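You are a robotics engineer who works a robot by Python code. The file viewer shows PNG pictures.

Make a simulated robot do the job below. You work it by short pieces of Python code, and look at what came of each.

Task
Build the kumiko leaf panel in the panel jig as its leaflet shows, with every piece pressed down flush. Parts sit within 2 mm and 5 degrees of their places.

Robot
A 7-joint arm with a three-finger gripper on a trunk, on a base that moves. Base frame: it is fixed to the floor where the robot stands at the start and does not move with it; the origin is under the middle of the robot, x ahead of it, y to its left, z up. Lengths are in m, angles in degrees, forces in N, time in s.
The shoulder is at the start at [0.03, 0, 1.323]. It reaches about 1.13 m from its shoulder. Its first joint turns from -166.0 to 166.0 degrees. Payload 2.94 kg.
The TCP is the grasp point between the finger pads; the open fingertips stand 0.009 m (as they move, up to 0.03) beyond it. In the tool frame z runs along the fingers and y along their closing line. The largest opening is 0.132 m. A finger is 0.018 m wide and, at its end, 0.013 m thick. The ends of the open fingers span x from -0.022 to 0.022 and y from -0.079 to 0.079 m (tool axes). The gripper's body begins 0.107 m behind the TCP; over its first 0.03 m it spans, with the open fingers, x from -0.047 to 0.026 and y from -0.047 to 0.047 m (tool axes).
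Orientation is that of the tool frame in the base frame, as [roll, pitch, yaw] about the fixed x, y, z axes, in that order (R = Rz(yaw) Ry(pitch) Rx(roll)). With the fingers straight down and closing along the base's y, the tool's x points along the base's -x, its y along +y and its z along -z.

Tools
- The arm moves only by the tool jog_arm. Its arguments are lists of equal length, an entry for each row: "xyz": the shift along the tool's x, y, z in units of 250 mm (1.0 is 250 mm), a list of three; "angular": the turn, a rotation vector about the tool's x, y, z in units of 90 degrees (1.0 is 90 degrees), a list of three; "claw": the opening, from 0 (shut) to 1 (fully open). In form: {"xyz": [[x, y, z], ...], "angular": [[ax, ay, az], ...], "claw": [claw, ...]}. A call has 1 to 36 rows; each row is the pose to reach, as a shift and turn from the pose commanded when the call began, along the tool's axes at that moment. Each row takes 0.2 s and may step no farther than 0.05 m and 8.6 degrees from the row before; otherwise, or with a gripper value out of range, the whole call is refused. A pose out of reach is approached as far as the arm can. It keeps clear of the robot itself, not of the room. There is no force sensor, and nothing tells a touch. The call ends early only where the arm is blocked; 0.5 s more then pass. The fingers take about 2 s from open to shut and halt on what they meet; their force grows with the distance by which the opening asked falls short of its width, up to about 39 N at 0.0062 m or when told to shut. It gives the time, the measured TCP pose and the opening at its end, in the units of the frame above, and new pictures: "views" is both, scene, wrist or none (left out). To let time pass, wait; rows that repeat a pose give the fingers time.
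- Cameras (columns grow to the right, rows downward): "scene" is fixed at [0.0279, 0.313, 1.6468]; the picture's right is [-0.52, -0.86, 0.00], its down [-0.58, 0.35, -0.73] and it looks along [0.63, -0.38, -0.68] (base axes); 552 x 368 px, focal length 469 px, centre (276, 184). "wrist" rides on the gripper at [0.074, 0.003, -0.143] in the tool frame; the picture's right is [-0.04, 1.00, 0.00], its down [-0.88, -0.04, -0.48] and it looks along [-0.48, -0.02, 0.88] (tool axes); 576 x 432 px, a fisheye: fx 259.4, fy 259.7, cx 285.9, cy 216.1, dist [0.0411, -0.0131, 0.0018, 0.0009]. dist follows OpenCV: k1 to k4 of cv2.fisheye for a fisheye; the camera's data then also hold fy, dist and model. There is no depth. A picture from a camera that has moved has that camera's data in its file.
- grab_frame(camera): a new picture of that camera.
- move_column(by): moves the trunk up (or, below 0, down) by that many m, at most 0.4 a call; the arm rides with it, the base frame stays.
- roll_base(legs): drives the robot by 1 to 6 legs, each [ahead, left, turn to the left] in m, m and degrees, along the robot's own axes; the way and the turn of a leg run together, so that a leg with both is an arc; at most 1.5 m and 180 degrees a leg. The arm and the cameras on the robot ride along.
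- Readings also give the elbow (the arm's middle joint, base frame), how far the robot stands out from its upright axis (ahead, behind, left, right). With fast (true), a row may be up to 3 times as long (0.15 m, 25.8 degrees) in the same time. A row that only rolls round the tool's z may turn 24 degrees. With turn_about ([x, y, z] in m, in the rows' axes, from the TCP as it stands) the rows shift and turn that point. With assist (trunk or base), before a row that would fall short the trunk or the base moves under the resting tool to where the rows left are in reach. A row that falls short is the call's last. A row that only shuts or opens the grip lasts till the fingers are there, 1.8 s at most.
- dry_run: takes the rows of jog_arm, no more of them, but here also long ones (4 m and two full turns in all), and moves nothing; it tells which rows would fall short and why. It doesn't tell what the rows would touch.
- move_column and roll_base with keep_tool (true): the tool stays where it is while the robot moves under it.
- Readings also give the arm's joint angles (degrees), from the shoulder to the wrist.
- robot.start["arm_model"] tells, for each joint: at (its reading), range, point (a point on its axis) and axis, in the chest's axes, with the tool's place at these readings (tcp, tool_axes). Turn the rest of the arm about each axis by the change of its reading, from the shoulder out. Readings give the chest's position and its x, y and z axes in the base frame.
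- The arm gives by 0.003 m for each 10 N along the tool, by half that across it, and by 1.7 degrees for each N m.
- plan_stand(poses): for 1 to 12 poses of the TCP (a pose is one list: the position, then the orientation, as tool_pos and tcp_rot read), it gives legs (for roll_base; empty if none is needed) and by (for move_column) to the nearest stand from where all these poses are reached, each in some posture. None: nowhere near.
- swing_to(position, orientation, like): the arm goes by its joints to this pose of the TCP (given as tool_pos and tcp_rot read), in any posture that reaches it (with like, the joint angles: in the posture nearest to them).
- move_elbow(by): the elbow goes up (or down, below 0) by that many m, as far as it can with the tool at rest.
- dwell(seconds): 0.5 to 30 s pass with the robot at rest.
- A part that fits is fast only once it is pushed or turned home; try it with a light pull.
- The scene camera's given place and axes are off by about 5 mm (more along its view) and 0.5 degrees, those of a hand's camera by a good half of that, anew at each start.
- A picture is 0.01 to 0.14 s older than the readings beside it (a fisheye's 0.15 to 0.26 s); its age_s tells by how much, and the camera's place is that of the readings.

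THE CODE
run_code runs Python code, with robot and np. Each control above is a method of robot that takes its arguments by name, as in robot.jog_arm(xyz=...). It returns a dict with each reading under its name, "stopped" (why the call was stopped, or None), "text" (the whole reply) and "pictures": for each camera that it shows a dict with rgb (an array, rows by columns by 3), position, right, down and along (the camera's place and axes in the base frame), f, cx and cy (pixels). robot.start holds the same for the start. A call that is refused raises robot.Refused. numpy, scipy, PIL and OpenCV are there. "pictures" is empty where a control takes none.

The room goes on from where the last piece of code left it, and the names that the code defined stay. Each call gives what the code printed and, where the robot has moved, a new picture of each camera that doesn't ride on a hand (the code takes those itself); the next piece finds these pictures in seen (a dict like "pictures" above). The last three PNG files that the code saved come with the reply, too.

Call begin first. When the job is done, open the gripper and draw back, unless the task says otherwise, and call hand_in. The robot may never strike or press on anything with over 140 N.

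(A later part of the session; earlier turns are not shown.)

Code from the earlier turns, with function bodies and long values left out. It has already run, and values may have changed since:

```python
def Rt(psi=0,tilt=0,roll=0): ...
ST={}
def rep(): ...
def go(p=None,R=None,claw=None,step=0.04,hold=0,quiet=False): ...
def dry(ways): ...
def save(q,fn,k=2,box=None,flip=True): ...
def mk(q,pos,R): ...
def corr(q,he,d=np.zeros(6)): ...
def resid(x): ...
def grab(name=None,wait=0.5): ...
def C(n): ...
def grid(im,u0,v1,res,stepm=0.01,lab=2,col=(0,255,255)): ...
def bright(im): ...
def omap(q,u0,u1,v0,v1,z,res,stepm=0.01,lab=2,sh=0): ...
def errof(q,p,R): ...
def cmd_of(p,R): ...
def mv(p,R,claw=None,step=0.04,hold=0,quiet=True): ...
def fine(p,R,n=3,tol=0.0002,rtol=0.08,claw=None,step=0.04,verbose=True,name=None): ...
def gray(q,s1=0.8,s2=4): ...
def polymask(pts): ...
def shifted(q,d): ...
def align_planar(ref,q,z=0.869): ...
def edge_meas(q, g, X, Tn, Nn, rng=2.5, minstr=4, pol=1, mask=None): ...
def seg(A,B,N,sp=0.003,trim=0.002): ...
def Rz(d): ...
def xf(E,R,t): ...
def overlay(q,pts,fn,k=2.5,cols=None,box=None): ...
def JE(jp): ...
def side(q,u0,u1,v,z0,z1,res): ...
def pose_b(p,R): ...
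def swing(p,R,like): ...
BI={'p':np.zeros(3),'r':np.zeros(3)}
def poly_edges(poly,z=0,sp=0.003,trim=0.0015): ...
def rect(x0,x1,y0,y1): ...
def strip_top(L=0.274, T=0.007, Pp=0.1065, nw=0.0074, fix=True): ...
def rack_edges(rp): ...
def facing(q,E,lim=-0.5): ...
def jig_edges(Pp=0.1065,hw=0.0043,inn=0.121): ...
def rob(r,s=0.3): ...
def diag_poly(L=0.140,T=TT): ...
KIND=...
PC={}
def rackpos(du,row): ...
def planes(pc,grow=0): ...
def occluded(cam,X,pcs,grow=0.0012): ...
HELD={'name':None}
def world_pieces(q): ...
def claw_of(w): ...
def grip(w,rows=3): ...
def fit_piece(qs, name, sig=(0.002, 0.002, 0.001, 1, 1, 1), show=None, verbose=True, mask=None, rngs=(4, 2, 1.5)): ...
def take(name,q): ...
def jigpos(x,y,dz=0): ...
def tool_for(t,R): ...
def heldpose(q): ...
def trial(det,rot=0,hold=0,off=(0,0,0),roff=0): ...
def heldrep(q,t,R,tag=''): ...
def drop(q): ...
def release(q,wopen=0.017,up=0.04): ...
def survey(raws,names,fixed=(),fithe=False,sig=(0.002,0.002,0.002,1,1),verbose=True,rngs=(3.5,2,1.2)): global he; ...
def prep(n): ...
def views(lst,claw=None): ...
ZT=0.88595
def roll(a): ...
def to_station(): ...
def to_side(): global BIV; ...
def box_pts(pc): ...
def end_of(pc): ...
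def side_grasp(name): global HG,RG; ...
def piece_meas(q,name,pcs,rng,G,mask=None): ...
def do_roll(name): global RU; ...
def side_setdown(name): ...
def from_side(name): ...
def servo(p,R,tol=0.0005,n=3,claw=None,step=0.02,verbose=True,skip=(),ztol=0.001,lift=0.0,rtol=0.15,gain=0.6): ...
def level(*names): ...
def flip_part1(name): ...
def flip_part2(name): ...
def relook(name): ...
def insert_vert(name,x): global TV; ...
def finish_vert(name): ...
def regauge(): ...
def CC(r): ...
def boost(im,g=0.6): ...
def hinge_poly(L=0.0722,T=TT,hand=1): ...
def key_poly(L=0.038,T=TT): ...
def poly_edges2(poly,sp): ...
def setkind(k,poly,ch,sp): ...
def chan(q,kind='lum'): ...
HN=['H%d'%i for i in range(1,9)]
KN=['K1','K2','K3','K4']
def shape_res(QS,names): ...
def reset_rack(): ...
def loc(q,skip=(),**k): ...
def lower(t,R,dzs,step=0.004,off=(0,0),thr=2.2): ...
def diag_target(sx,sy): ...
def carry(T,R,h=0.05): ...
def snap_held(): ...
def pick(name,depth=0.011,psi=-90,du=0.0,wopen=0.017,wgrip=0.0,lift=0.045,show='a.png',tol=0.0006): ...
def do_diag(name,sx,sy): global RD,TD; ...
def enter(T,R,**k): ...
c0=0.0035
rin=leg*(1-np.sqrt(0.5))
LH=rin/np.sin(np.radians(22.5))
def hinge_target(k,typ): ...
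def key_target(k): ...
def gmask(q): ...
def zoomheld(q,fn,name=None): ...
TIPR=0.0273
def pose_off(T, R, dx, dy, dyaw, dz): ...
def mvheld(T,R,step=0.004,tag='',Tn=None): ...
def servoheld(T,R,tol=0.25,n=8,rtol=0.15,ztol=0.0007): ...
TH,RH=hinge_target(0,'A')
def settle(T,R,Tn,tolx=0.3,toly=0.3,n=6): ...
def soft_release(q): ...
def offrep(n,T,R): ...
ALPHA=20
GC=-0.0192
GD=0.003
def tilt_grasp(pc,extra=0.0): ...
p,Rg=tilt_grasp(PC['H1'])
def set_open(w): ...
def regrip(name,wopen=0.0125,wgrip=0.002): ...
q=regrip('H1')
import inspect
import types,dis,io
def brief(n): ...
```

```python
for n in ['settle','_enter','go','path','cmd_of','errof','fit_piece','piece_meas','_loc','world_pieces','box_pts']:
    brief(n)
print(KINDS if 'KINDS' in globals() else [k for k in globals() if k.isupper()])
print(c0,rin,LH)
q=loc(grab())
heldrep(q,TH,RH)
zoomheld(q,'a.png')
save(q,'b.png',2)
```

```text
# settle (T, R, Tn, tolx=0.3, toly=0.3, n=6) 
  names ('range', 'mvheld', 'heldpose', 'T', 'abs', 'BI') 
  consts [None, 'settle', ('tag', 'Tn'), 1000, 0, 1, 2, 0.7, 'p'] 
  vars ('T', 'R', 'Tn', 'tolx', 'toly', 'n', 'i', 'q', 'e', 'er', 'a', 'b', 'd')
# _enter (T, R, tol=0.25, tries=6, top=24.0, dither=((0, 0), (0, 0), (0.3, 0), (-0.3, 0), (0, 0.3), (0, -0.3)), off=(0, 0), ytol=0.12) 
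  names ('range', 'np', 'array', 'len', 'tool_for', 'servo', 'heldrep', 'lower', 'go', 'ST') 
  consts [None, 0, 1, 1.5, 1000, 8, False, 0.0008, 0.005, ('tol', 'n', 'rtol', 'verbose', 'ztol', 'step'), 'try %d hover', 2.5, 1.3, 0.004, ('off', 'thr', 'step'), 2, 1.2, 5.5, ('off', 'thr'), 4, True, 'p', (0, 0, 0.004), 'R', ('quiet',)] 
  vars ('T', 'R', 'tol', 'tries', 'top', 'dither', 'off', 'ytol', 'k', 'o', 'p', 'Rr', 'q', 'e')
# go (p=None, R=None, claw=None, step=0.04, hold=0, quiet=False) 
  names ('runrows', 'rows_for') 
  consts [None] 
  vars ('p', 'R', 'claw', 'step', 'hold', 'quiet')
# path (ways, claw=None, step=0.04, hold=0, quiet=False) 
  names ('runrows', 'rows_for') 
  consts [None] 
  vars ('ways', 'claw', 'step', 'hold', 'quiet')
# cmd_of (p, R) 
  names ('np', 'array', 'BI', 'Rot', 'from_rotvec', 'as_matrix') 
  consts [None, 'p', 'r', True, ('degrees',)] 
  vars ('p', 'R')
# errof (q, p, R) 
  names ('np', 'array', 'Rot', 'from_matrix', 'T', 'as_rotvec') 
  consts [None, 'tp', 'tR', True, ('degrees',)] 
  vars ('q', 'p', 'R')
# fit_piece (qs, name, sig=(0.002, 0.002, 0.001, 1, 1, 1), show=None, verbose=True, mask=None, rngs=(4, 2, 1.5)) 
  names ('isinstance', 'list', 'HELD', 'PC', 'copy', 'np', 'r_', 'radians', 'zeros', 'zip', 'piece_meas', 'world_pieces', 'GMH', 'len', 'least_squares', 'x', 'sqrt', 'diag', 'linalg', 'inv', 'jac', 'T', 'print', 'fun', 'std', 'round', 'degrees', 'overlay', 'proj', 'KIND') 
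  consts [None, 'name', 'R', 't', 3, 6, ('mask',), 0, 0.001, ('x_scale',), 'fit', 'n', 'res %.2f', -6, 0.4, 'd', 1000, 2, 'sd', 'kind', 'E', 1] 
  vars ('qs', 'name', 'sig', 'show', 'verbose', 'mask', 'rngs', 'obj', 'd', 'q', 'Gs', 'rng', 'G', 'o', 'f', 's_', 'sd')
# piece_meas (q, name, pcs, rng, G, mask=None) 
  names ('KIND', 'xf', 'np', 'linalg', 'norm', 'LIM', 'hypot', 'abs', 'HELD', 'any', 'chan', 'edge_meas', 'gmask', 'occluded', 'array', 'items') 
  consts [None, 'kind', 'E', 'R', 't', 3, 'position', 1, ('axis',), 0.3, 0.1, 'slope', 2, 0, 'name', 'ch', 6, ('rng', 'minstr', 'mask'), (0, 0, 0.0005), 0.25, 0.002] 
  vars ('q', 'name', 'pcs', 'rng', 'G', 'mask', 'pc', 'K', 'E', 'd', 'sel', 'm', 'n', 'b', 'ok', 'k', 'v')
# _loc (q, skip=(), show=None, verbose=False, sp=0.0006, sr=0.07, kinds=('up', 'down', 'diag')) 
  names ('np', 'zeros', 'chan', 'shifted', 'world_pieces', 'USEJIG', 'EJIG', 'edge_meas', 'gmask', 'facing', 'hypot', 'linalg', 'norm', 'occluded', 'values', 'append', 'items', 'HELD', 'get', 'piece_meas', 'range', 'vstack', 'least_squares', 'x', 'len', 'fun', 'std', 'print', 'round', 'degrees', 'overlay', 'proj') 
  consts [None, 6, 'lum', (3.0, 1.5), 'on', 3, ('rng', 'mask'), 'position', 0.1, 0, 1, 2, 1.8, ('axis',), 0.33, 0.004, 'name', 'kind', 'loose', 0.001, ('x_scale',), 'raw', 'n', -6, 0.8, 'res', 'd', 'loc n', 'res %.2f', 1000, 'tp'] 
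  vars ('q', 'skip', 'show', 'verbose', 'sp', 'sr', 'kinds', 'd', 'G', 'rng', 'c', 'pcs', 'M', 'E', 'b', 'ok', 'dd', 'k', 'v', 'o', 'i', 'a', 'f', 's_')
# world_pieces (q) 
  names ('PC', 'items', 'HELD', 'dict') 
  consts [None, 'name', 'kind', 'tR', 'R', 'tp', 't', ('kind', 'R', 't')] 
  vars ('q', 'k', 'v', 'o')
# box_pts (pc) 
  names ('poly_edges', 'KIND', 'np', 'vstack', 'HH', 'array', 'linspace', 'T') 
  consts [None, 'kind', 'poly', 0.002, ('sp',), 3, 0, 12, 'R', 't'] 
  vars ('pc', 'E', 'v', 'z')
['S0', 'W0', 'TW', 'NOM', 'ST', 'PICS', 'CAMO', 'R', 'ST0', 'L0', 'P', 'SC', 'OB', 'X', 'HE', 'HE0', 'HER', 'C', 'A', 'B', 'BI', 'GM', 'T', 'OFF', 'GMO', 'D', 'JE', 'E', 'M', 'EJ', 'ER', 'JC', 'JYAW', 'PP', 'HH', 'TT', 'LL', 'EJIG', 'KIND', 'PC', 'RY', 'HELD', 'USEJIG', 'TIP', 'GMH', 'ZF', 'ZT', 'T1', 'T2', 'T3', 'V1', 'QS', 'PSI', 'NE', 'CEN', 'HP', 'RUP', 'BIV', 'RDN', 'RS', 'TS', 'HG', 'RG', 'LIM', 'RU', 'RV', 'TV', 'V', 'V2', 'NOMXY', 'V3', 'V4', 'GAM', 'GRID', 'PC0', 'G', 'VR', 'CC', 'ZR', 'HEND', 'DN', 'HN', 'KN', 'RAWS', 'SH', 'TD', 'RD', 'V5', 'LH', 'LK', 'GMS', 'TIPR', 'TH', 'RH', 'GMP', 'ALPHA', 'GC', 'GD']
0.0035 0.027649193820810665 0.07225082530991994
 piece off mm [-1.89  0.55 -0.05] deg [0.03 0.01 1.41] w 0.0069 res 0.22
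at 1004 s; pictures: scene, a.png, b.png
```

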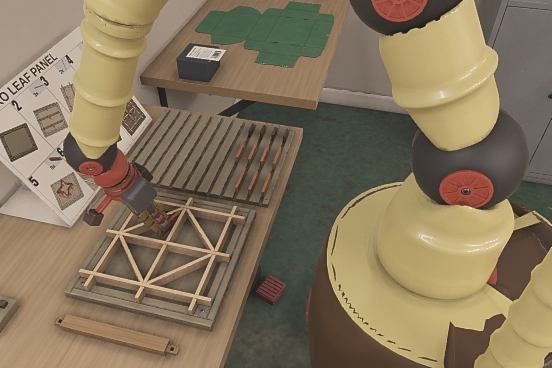

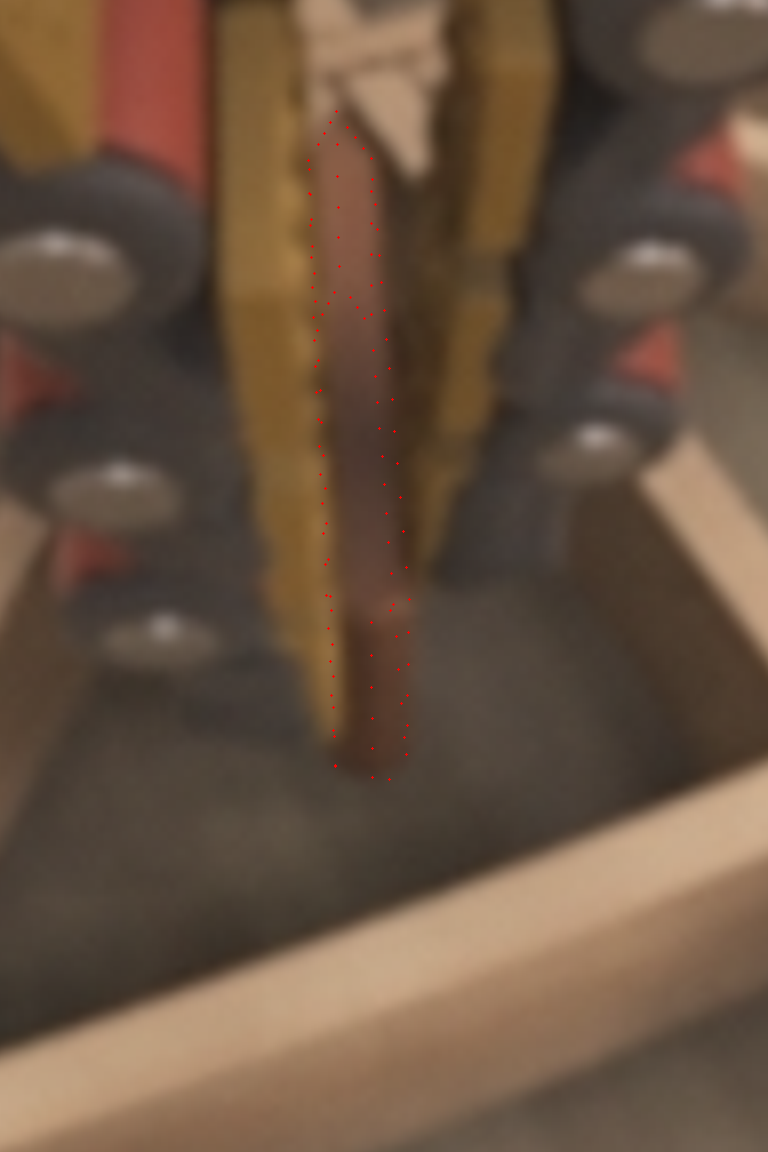

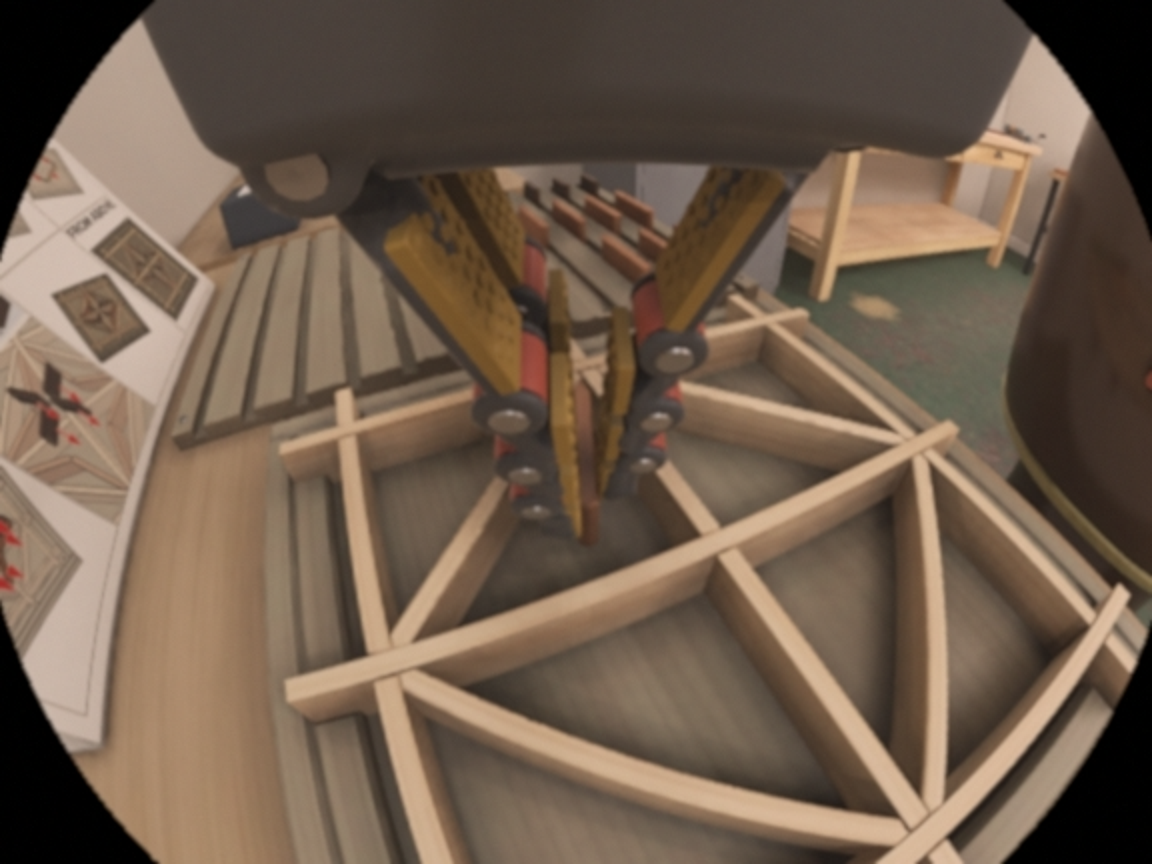

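```python
q,e,er=mvheld(*pose_off(TH,RH,-1.8,0.2,0.5,1.2),Tn=(TH,RH))
q=settle(*pose_off(TH,RH,0.3,0,-0.4,1.0),(TH,RH))
print(type(q))
q=loc(grab()); heldrep(q,TH,RH); zoomheld(q,'a.png')
```

```text
piece off mm [-1.98 -0.4   1.56] deg [-0.05 -0.07  0.62] w 0.0069 res 0.22
settle piece off mm [ 0.48 -0.07  1.95] deg [-0.1  -0.13 -0.38] w 0.0069 res 0.22
settle piece off mm [ 0.42 -0.3   1.65] deg [-0.08 -0.11 -0.38] w 0.0069 res 0.22
settle piece off mm [1.03 0.32 1.11] deg [-0.12 -0.13 -0.41] w 0.0069 res 0.22
settle piece off mm [1.02 0.33 1.11] deg [-0.13 -0.13 -0.41] w 0.0069 res 0.23
settle piece off mm [-0.68  0.6   0.6 ] deg [-0.08 -0.12 -0.39] w 0.0069 res 0.23
settle piece off mm [0.62 0.36 1.01] deg [-0.1  -0.12 -0.38] w 0.0069 res 0.23
<class 'dict'>
 piece off mm [0.56 0.38 1.01] deg [-0.1  -0.12 -0.38] w 0.0069 res 0.23
at 1012 s; pictures: scene, a.png
```

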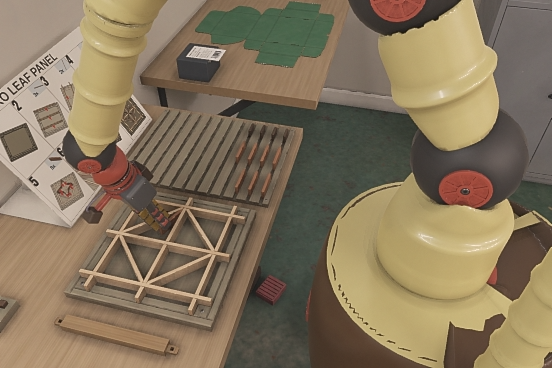

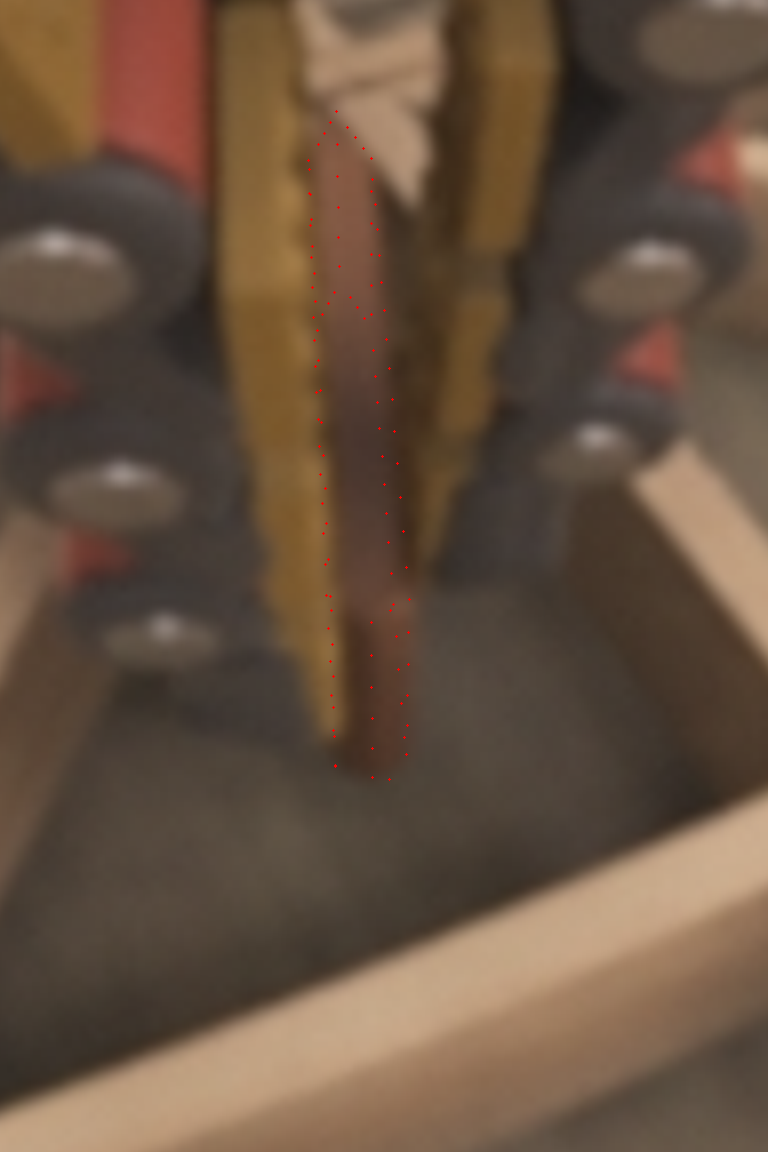

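```python
go(ST['p']+[0,0,-0.0016],ST['R'],quiet=True)
q=loc(grab(),sp=0.001); heldrep(q,TH,RH,'down')
```

```text
down piece off mm [0.35 0.4  0.03] deg [-0.11 -0.14 -0.39] w 0.0069 res 0.22
at 1013 s; pictures: scene
```

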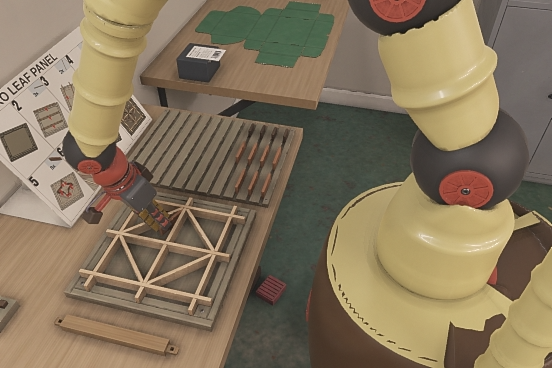

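```python
def letgo(q,w1=0.0085,w2=0.0115,up=0.03):
    n=HELD['name']
    drop(q); PC[n]['loose']=True
    PC[n]['t'][2]=ZT
    PC[n]['R']=Rz(np.degrees(np.arctan2(PC[n]['R'][1,0],PC[n]['R'][0,0])))
    grip(w1); 
    q=loc(grab(wait=0.6)); print('w',q['w'],'tool',q['tp'])
    grip(w2,2)
    q=loc(grab(wait=0.5)); print('w',q['w'],'tool',q['tp'])
    go(ST['p']+[0,0,0.012],ST['R'],step=0.004,quiet=True)
    go(ST['p']+[0,0,up-0.012],ST['R'],step=0.02,quiet=True)
    return n
print(HELD)
letgo(q)
print(HELD)
q=loc(grab()); 
fit_piece(q,'H1',sig=(0.001,0.001,0.0002,0.1,0.1,1),show='a.png')
offrep('H1',TH,RH)
zoomheld(q,'b.png','H1')
```

```text
{'name': 'H1', 'R': array([[-0.9391,  0.    , -0.3436],
       [ 0.    ,  1.    ,  0.    ],
       [ 0.3436,  0.    , -0.9391]]), 't': array([-0.0192,  0.0002,  0.0317])}
w 0.008 tool [0.388  0.6366 0.9085]
w 0.011 tool [0.3881 0.6358 0.9079]
{'name': None, 'R': array([[-0.9391,  0.    , -0.3436],
       [ 0.    ,  1.    ,  0.    ],
       [ 0.3436,  0.    , -0.9391]]), 't': array([-0.0192,  0.0002,  0.0317])}
fit H1 n 6 res 0.02 d [-0.34 -0.3  -0.01] [ 0.   -0.    0.17] sd [0.21 0.53 0.2 ] [0.1  0.1  0.88] t [0.4145 0.6253 0.8859]
   H1 off mm [ 0.01  0.11 -0.01] deg [ 0.   -0.   -0.23]
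at 1018 s; pictures: scene, a.png, b.png
```

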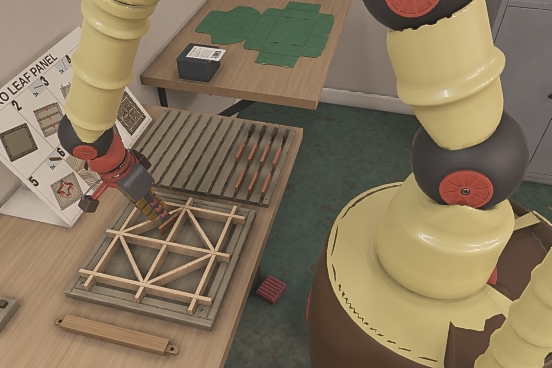

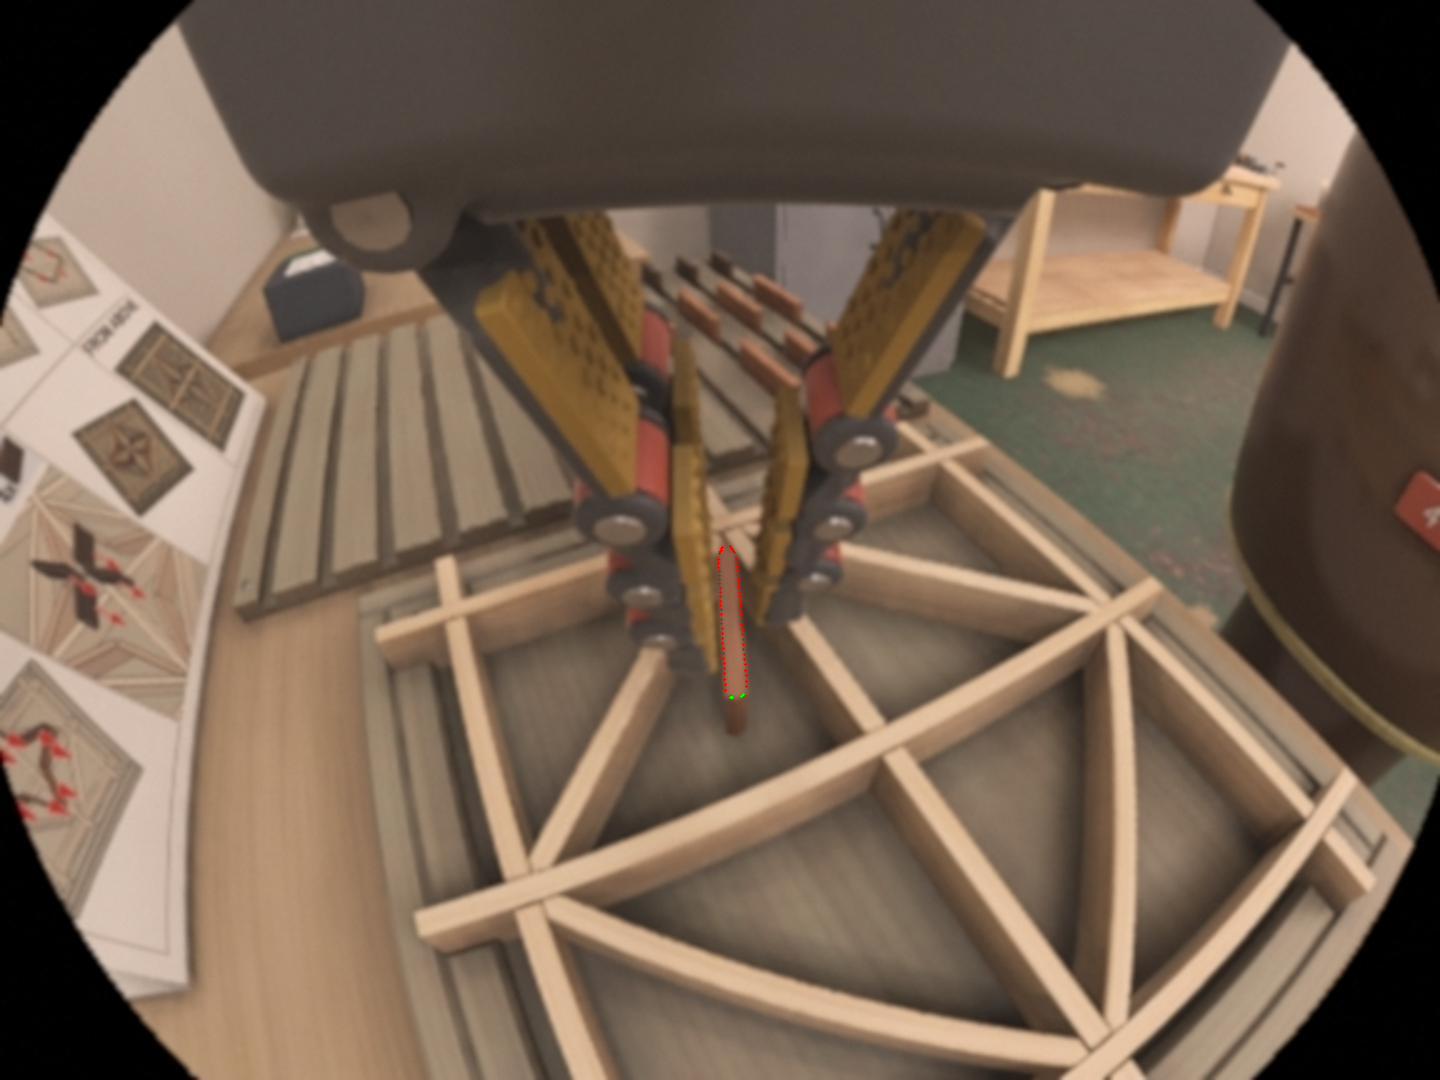

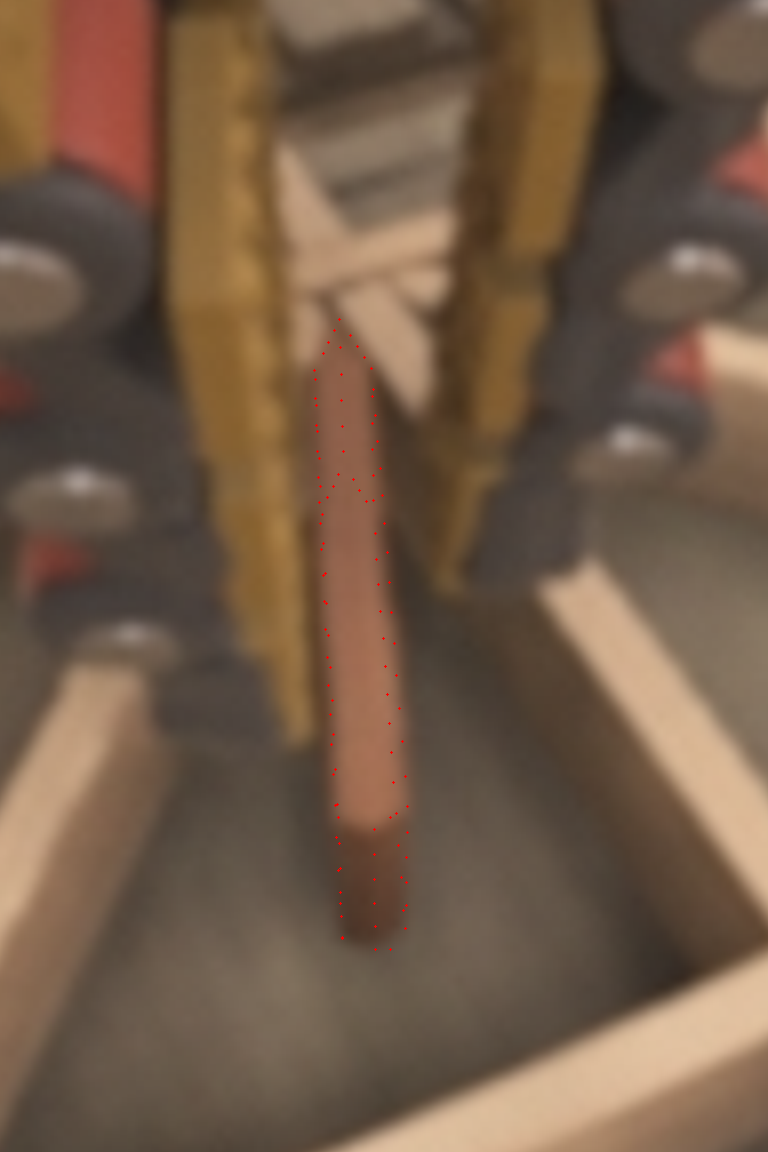

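```python
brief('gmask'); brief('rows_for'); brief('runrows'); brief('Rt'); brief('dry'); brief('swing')
for n in HN+KN:
    pc=PC[n]; print(n,pc['kind'],pc['t'].round(4),round(np.degrees(np.arctan2(pc['R'][1,0],pc['R'][0,0])),2),pc.get('loose'))
from PIL import Image
ms=[globals()[k] for k in ('GM','GMO','GMH','GMS','GMP')]
print([ (type(m),getattr(m,'shape',None)) for m in ms])
im=np.hstack([np.rot90(np.asarray(m).astype(np.uint8)*200,2) for m in ms if getattr(m,'shape',None)==(432,576)])
Image.fromarray(im).resize((im.shape[1]//2,im.shape[0]//2)).save('a.png')
print(KIND['hinge']['poly'],KIND['hingeM']['poly'],KIND['key']['poly'])
```

```text
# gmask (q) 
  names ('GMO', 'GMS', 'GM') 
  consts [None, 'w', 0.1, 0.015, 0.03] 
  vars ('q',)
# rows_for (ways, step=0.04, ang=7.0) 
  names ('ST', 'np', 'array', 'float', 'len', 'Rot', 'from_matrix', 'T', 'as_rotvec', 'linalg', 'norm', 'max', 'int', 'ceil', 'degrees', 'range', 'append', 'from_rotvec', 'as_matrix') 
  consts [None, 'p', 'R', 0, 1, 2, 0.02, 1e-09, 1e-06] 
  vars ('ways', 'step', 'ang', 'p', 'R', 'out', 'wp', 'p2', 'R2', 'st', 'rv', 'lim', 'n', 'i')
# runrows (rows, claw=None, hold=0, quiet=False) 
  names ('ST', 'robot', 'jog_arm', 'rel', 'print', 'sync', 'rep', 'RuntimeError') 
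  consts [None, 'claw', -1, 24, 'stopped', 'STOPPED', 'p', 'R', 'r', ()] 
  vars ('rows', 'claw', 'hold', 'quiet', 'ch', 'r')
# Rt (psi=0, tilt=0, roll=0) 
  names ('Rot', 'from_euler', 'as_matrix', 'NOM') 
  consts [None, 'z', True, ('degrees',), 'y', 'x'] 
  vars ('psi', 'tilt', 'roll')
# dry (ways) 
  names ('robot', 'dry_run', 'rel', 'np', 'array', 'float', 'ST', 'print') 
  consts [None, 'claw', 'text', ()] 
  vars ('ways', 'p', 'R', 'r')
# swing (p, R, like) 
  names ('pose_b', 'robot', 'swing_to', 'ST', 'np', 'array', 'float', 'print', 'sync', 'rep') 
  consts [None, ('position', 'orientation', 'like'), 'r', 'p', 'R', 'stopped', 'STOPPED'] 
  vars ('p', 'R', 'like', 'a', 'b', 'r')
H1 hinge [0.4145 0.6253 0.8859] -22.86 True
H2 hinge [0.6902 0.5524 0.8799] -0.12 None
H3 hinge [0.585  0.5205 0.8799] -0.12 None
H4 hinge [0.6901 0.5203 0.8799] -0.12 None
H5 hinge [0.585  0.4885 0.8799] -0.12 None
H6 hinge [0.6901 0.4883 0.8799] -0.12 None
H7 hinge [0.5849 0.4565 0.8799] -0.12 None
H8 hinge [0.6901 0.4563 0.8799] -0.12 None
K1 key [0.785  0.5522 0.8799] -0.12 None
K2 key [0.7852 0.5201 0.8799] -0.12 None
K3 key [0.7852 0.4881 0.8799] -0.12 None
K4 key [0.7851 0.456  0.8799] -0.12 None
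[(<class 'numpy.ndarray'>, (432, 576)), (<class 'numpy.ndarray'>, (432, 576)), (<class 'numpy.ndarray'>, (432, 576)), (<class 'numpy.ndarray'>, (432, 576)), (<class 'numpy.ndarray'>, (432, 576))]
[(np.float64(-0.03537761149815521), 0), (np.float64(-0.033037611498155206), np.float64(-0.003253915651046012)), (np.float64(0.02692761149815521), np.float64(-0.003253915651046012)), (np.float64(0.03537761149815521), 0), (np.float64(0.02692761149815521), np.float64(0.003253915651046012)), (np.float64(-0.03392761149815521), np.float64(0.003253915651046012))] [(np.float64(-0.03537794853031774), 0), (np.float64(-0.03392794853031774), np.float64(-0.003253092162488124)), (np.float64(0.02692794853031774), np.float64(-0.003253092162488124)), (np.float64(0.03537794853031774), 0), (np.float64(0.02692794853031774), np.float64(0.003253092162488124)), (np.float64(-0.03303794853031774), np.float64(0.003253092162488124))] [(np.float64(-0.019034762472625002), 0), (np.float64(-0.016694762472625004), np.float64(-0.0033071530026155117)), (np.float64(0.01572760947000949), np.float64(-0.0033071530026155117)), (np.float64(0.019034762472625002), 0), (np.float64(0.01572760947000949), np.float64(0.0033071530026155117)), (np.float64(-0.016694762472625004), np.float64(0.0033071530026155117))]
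at 1018 s; pictures: a.png
```

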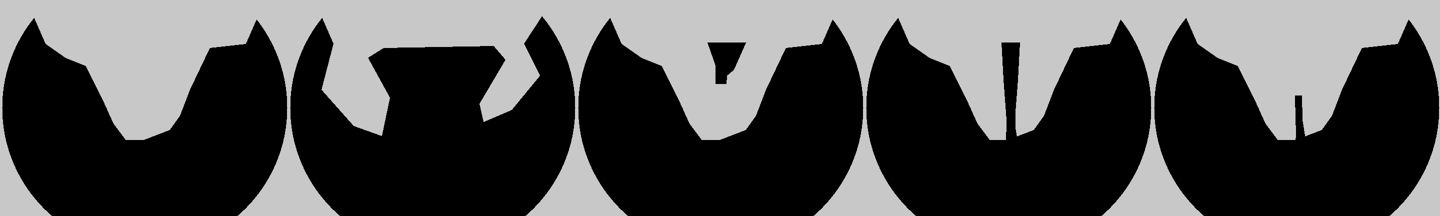

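```python
set_open(0.017)
q=loc(grab())
fit_piece(q,'H1',sig=(0.001,0.001,0.0002,0.1,0.1,1),show='a.png')
offrep('H1',TH,RH)
mv(ST['p']-BI['p']+[0,0,0.04],ST['R'])
for k in (1,2):
    T_,R_=hinge_target(k,'A')
    p,Rg=tilt_grasp({'t':T_,'R':R_})
    print(k,p)
    dry([(ST['p'],Rt(-90,20)),(p+[0,0,0.06],Rt(-45,20)),(p+[0,0,0.06],Rg),(p,Rg)])
print(robot.start['arm_model'])
```

```text
fit H1 n 60 res 0.20 d [ 0.01  0.36 -0.03] [0.  0.  0.4] sd [0.21 0.06 0.2 ] [0.1  0.1  0.18] t [0.4147 0.6256 0.8859]
   H1 off mm [ 0.02  0.47 -0.04] deg [ 0.   -0.    0.18]
1 [0.3218 0.6462 0.9086]
every row is in reach
2 [0.3117 0.5798 0.9086]
every row is in reach
{'at': [45.48, 7.92, 38.36, 96.17, 0.09, 37.42, -45.56], 'range': [[-164.0, 164.0], [-84.0, 118.0], [-26.0, 95.0], [2.0, 147.0], [-164.0, 164.0], [-115.0, 115.0], [-172.0, 172.0]], 'point': [[0.0264, 0.002, -0.1768], [0.0258, 0.0023, 0.0012], [0.0467, -0.0193, 0.2227], [0.1798, -0.1548, 0.3479], [0.2596, -0.2358, 0.2689], [0.3802, -0.3582, 0.0469], [0.3806, -0.3584, -0.0231]], 'axis': [[0.0032, -0.0017, -1.0], [0.713, 0.7011, 0.0011], [0.713, 0.7011, 0.0011], [0.713, 0.7011, 0.0011], [0.4298, -0.4359, -0.7907], [0.7139, 0.7002, 0.002], [0.0054, -0.0026, -1.0]], 'slides': [False, False, False, False, False, False, False], 'tcp': [0.3817, -0.3589, -0.2211], 'tool_axes': [[-1.0, -0.0001, -0.0054], [-0.0001, 1.0, -0.0026], [0.0054, -0.0026, -1.0]]}
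at 1020 s; pictures: scene, a.png
```

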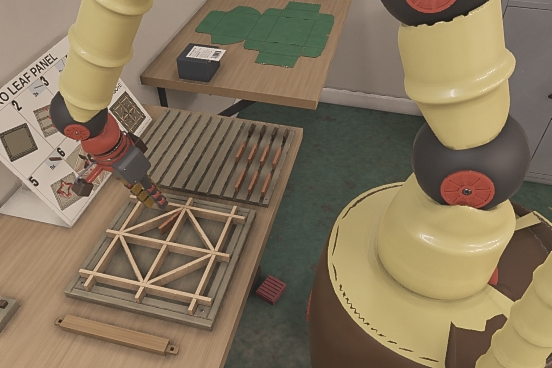

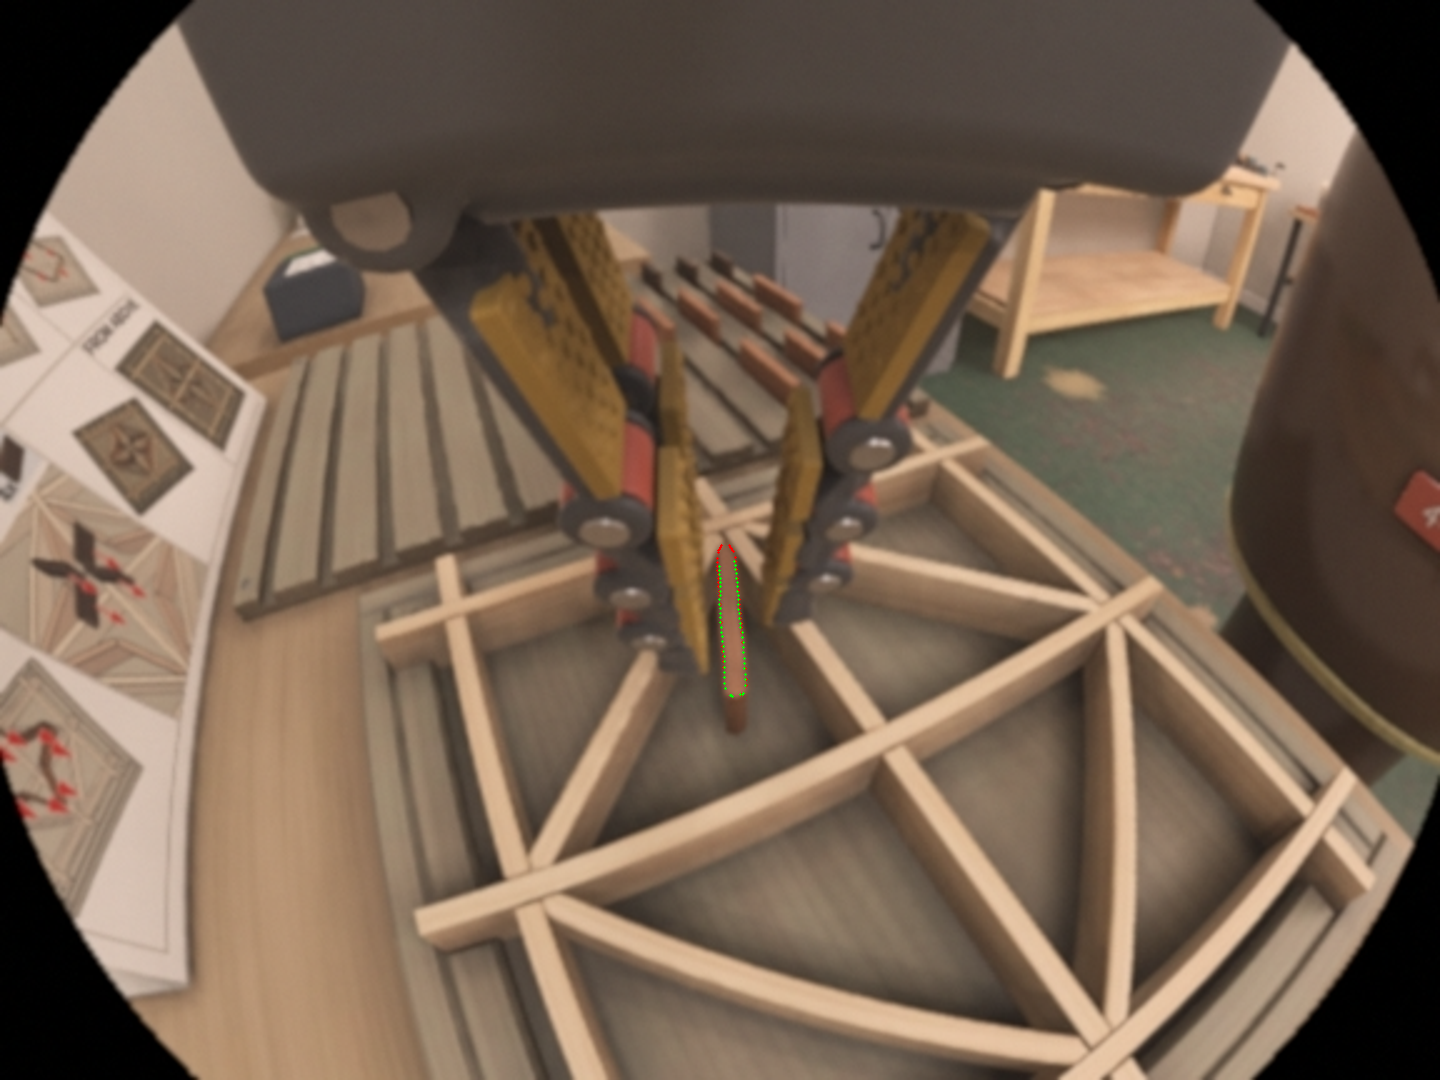

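```python
def hover_rack(name,rev=False,h=0.028):
    p,Rg=tg(PC[name],rev)
    z=max(ST['p'][2]-BI['p'][2],0.97)
    mv([ST['p'][0]-BI['p'][0],ST['p'][1]-BI['p'][1],z],ST['R'])
    mv([p[0],p[1],0.97],Rg,claw=claw_of(0.017))
    mv(p+[0,0,h],Rg)
    set_open(0.017)
    q=servo(p+[0,0,h],Rg,n=2,tol=0.001,ztol=0.0015,rtol=0.4,verbose=True)
    return q
def tg(pc,rev=False):
    if not rev: return tilt_grasp(pc)
    yaw=np.degrees(np.arctan2(pc['R'][1,0],pc['R'][0,0]))
    Rg=Rt(yaw+90,-ALPHA)
    return pc['t']+pc['R']@np.array([GC,0,-GD])-Rg[:,2]*TIPR, Rg
print(tilt_grasp(PC['H3']), PC['H3']['t']+PC['H3']['R']@np.array([GC,0,-GD])-tilt_grasp(PC['H3'])[1][:,2]*TIPR)
q=hover_rack('H3')
print(type(q))
q=loc(grab(),show='a.png',verbose=True)
zoomheld(q,'b.png','H3')
rep(ST['r'])
```

```text
(array([0.5564, 0.5206, 0.9026]), array([[-0.9397,  0.002 ,  0.342 ],
       [ 0.0019,  1.    , -0.0007],
       [-0.342 ,  0.    , -0.9397]])) [0.5564 0.5206 0.9026]
  servo 0 [0.39 0.25 0.47] [-0.02 -0.08 -0.06] n 183 res 0.20 yawbias 0.31
<class 'dict'>
loc n 183 res 0.19 d [ 0.77 -0.03  1.14] [-0.   -0.02  0.02] tp [0.556  0.5203 0.9301]
Traceback (most recent call last):
  File "code92", line 21, in <module>
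    rep(ST['r'])
    ~~~^^^^^^^^^
TypeError: rep() takes 0 positional arguments but 1 was given
at 1025 s; pictures: scene, a.png, b.png
```

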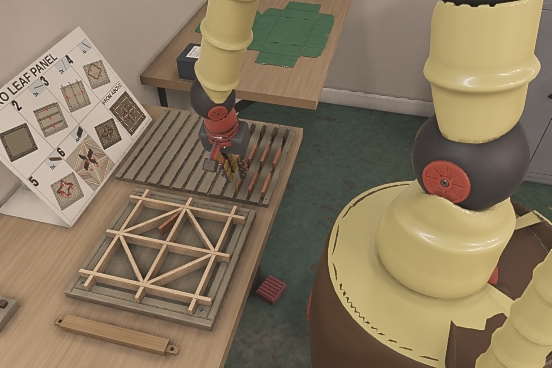

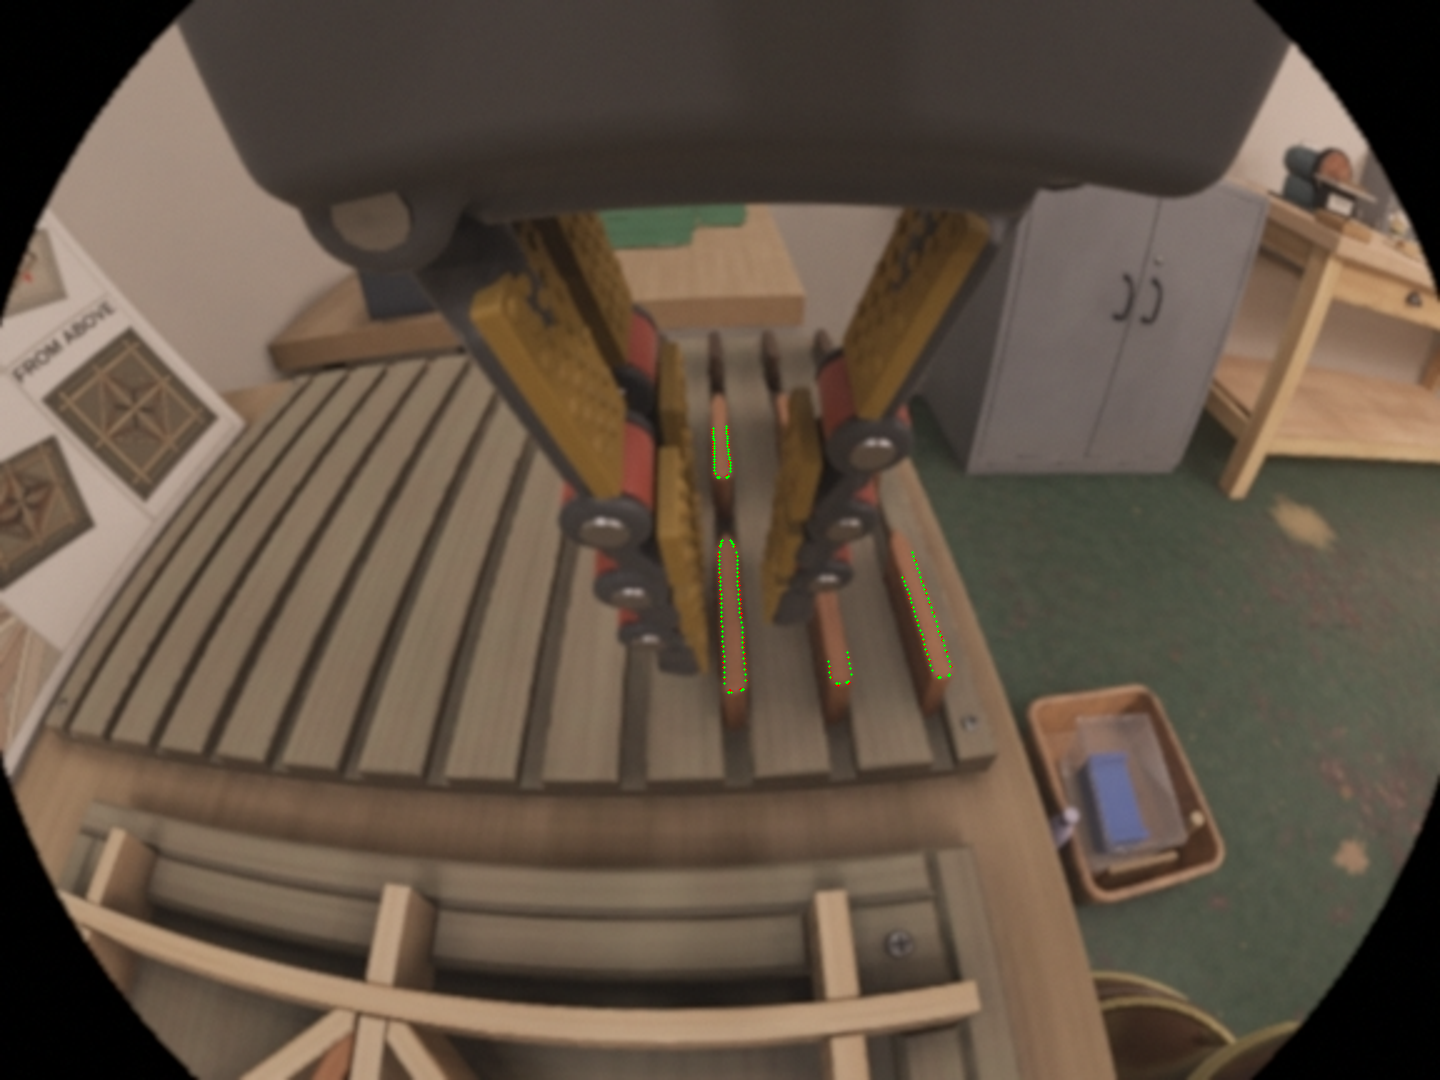

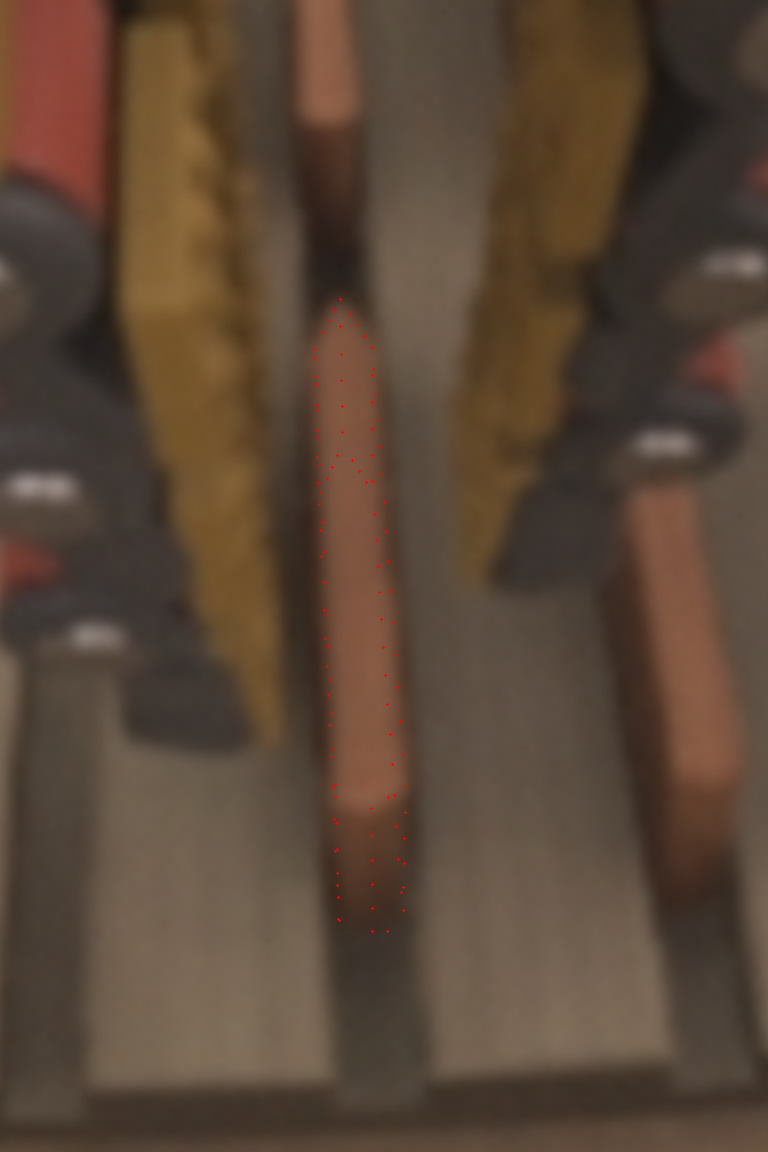

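```python
def tpick(name,rev=False,wgrip=0.002,lift=0.045):
    p,Rg=tg(PC[name],rev)
    q=servo(p+[0,0,0.011],Rg,tol=0.0005,n=4,rtol=0.3,verbose=False,step=0.008)
    print('above',errof(q,p+[0,0,0.011],Rg),q['w'])
    q=servo(p+[0,0,0.0003],Rg,tol=0.0006,n=3,ztol=0.0008,rtol=0.4,verbose=False,step=0.004)
    print('at',errof(q,p,Rg),'n',q['n'])
    zoomheld(q,'a.png',name)
    qa=q
    grip(wgrip)
    q1=loc(grab(wait=0.8),skip=(name,))
    print('closed',errof(q1,p,Rg),'n',q1['n'],'w',q1['w'])
    take(name,qa); snap_held(); print('HELD pre',HELD['t'])
    h0=HELD['t'].copy()
    take(name,q1); snap_held(); print('HELD post',HELD['t'])
    HELD['t']=(HELD['t']+h0)/2
    go(ST['p']+[0,0,0.012],ST['R'],step=0.004,quiet=True)
    go(ST['p']+[0,0,lift-0.012],ST['R'],step=0.02,quiet=True)
    q=loc(grab()); print('w',q['w'])
    zoomheld(q,'b.png')
    return q
q=tpick('H3')
```

```text
above (array([-0.0001, -0.0002, -0.0002]), array([-0.0578, -0.0437, -0.1573])) 0.016
at (array([ 0.0002, -0.0005, -0.0006]), array([-0.0969, -0.055 , -0.1264])) n 146
closed (array([ 0.0005, -0.0004, -0.0007]), array([-0.0044, -0.2168, -0.1335])) n 49 w 0.007
HELD pre [-0.0191  0.0002  0.0316]
HELD post [-0.0194  0.0002  0.0318]
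w 0.007
at 1035 s; pictures: scene, a.png, b.png
```

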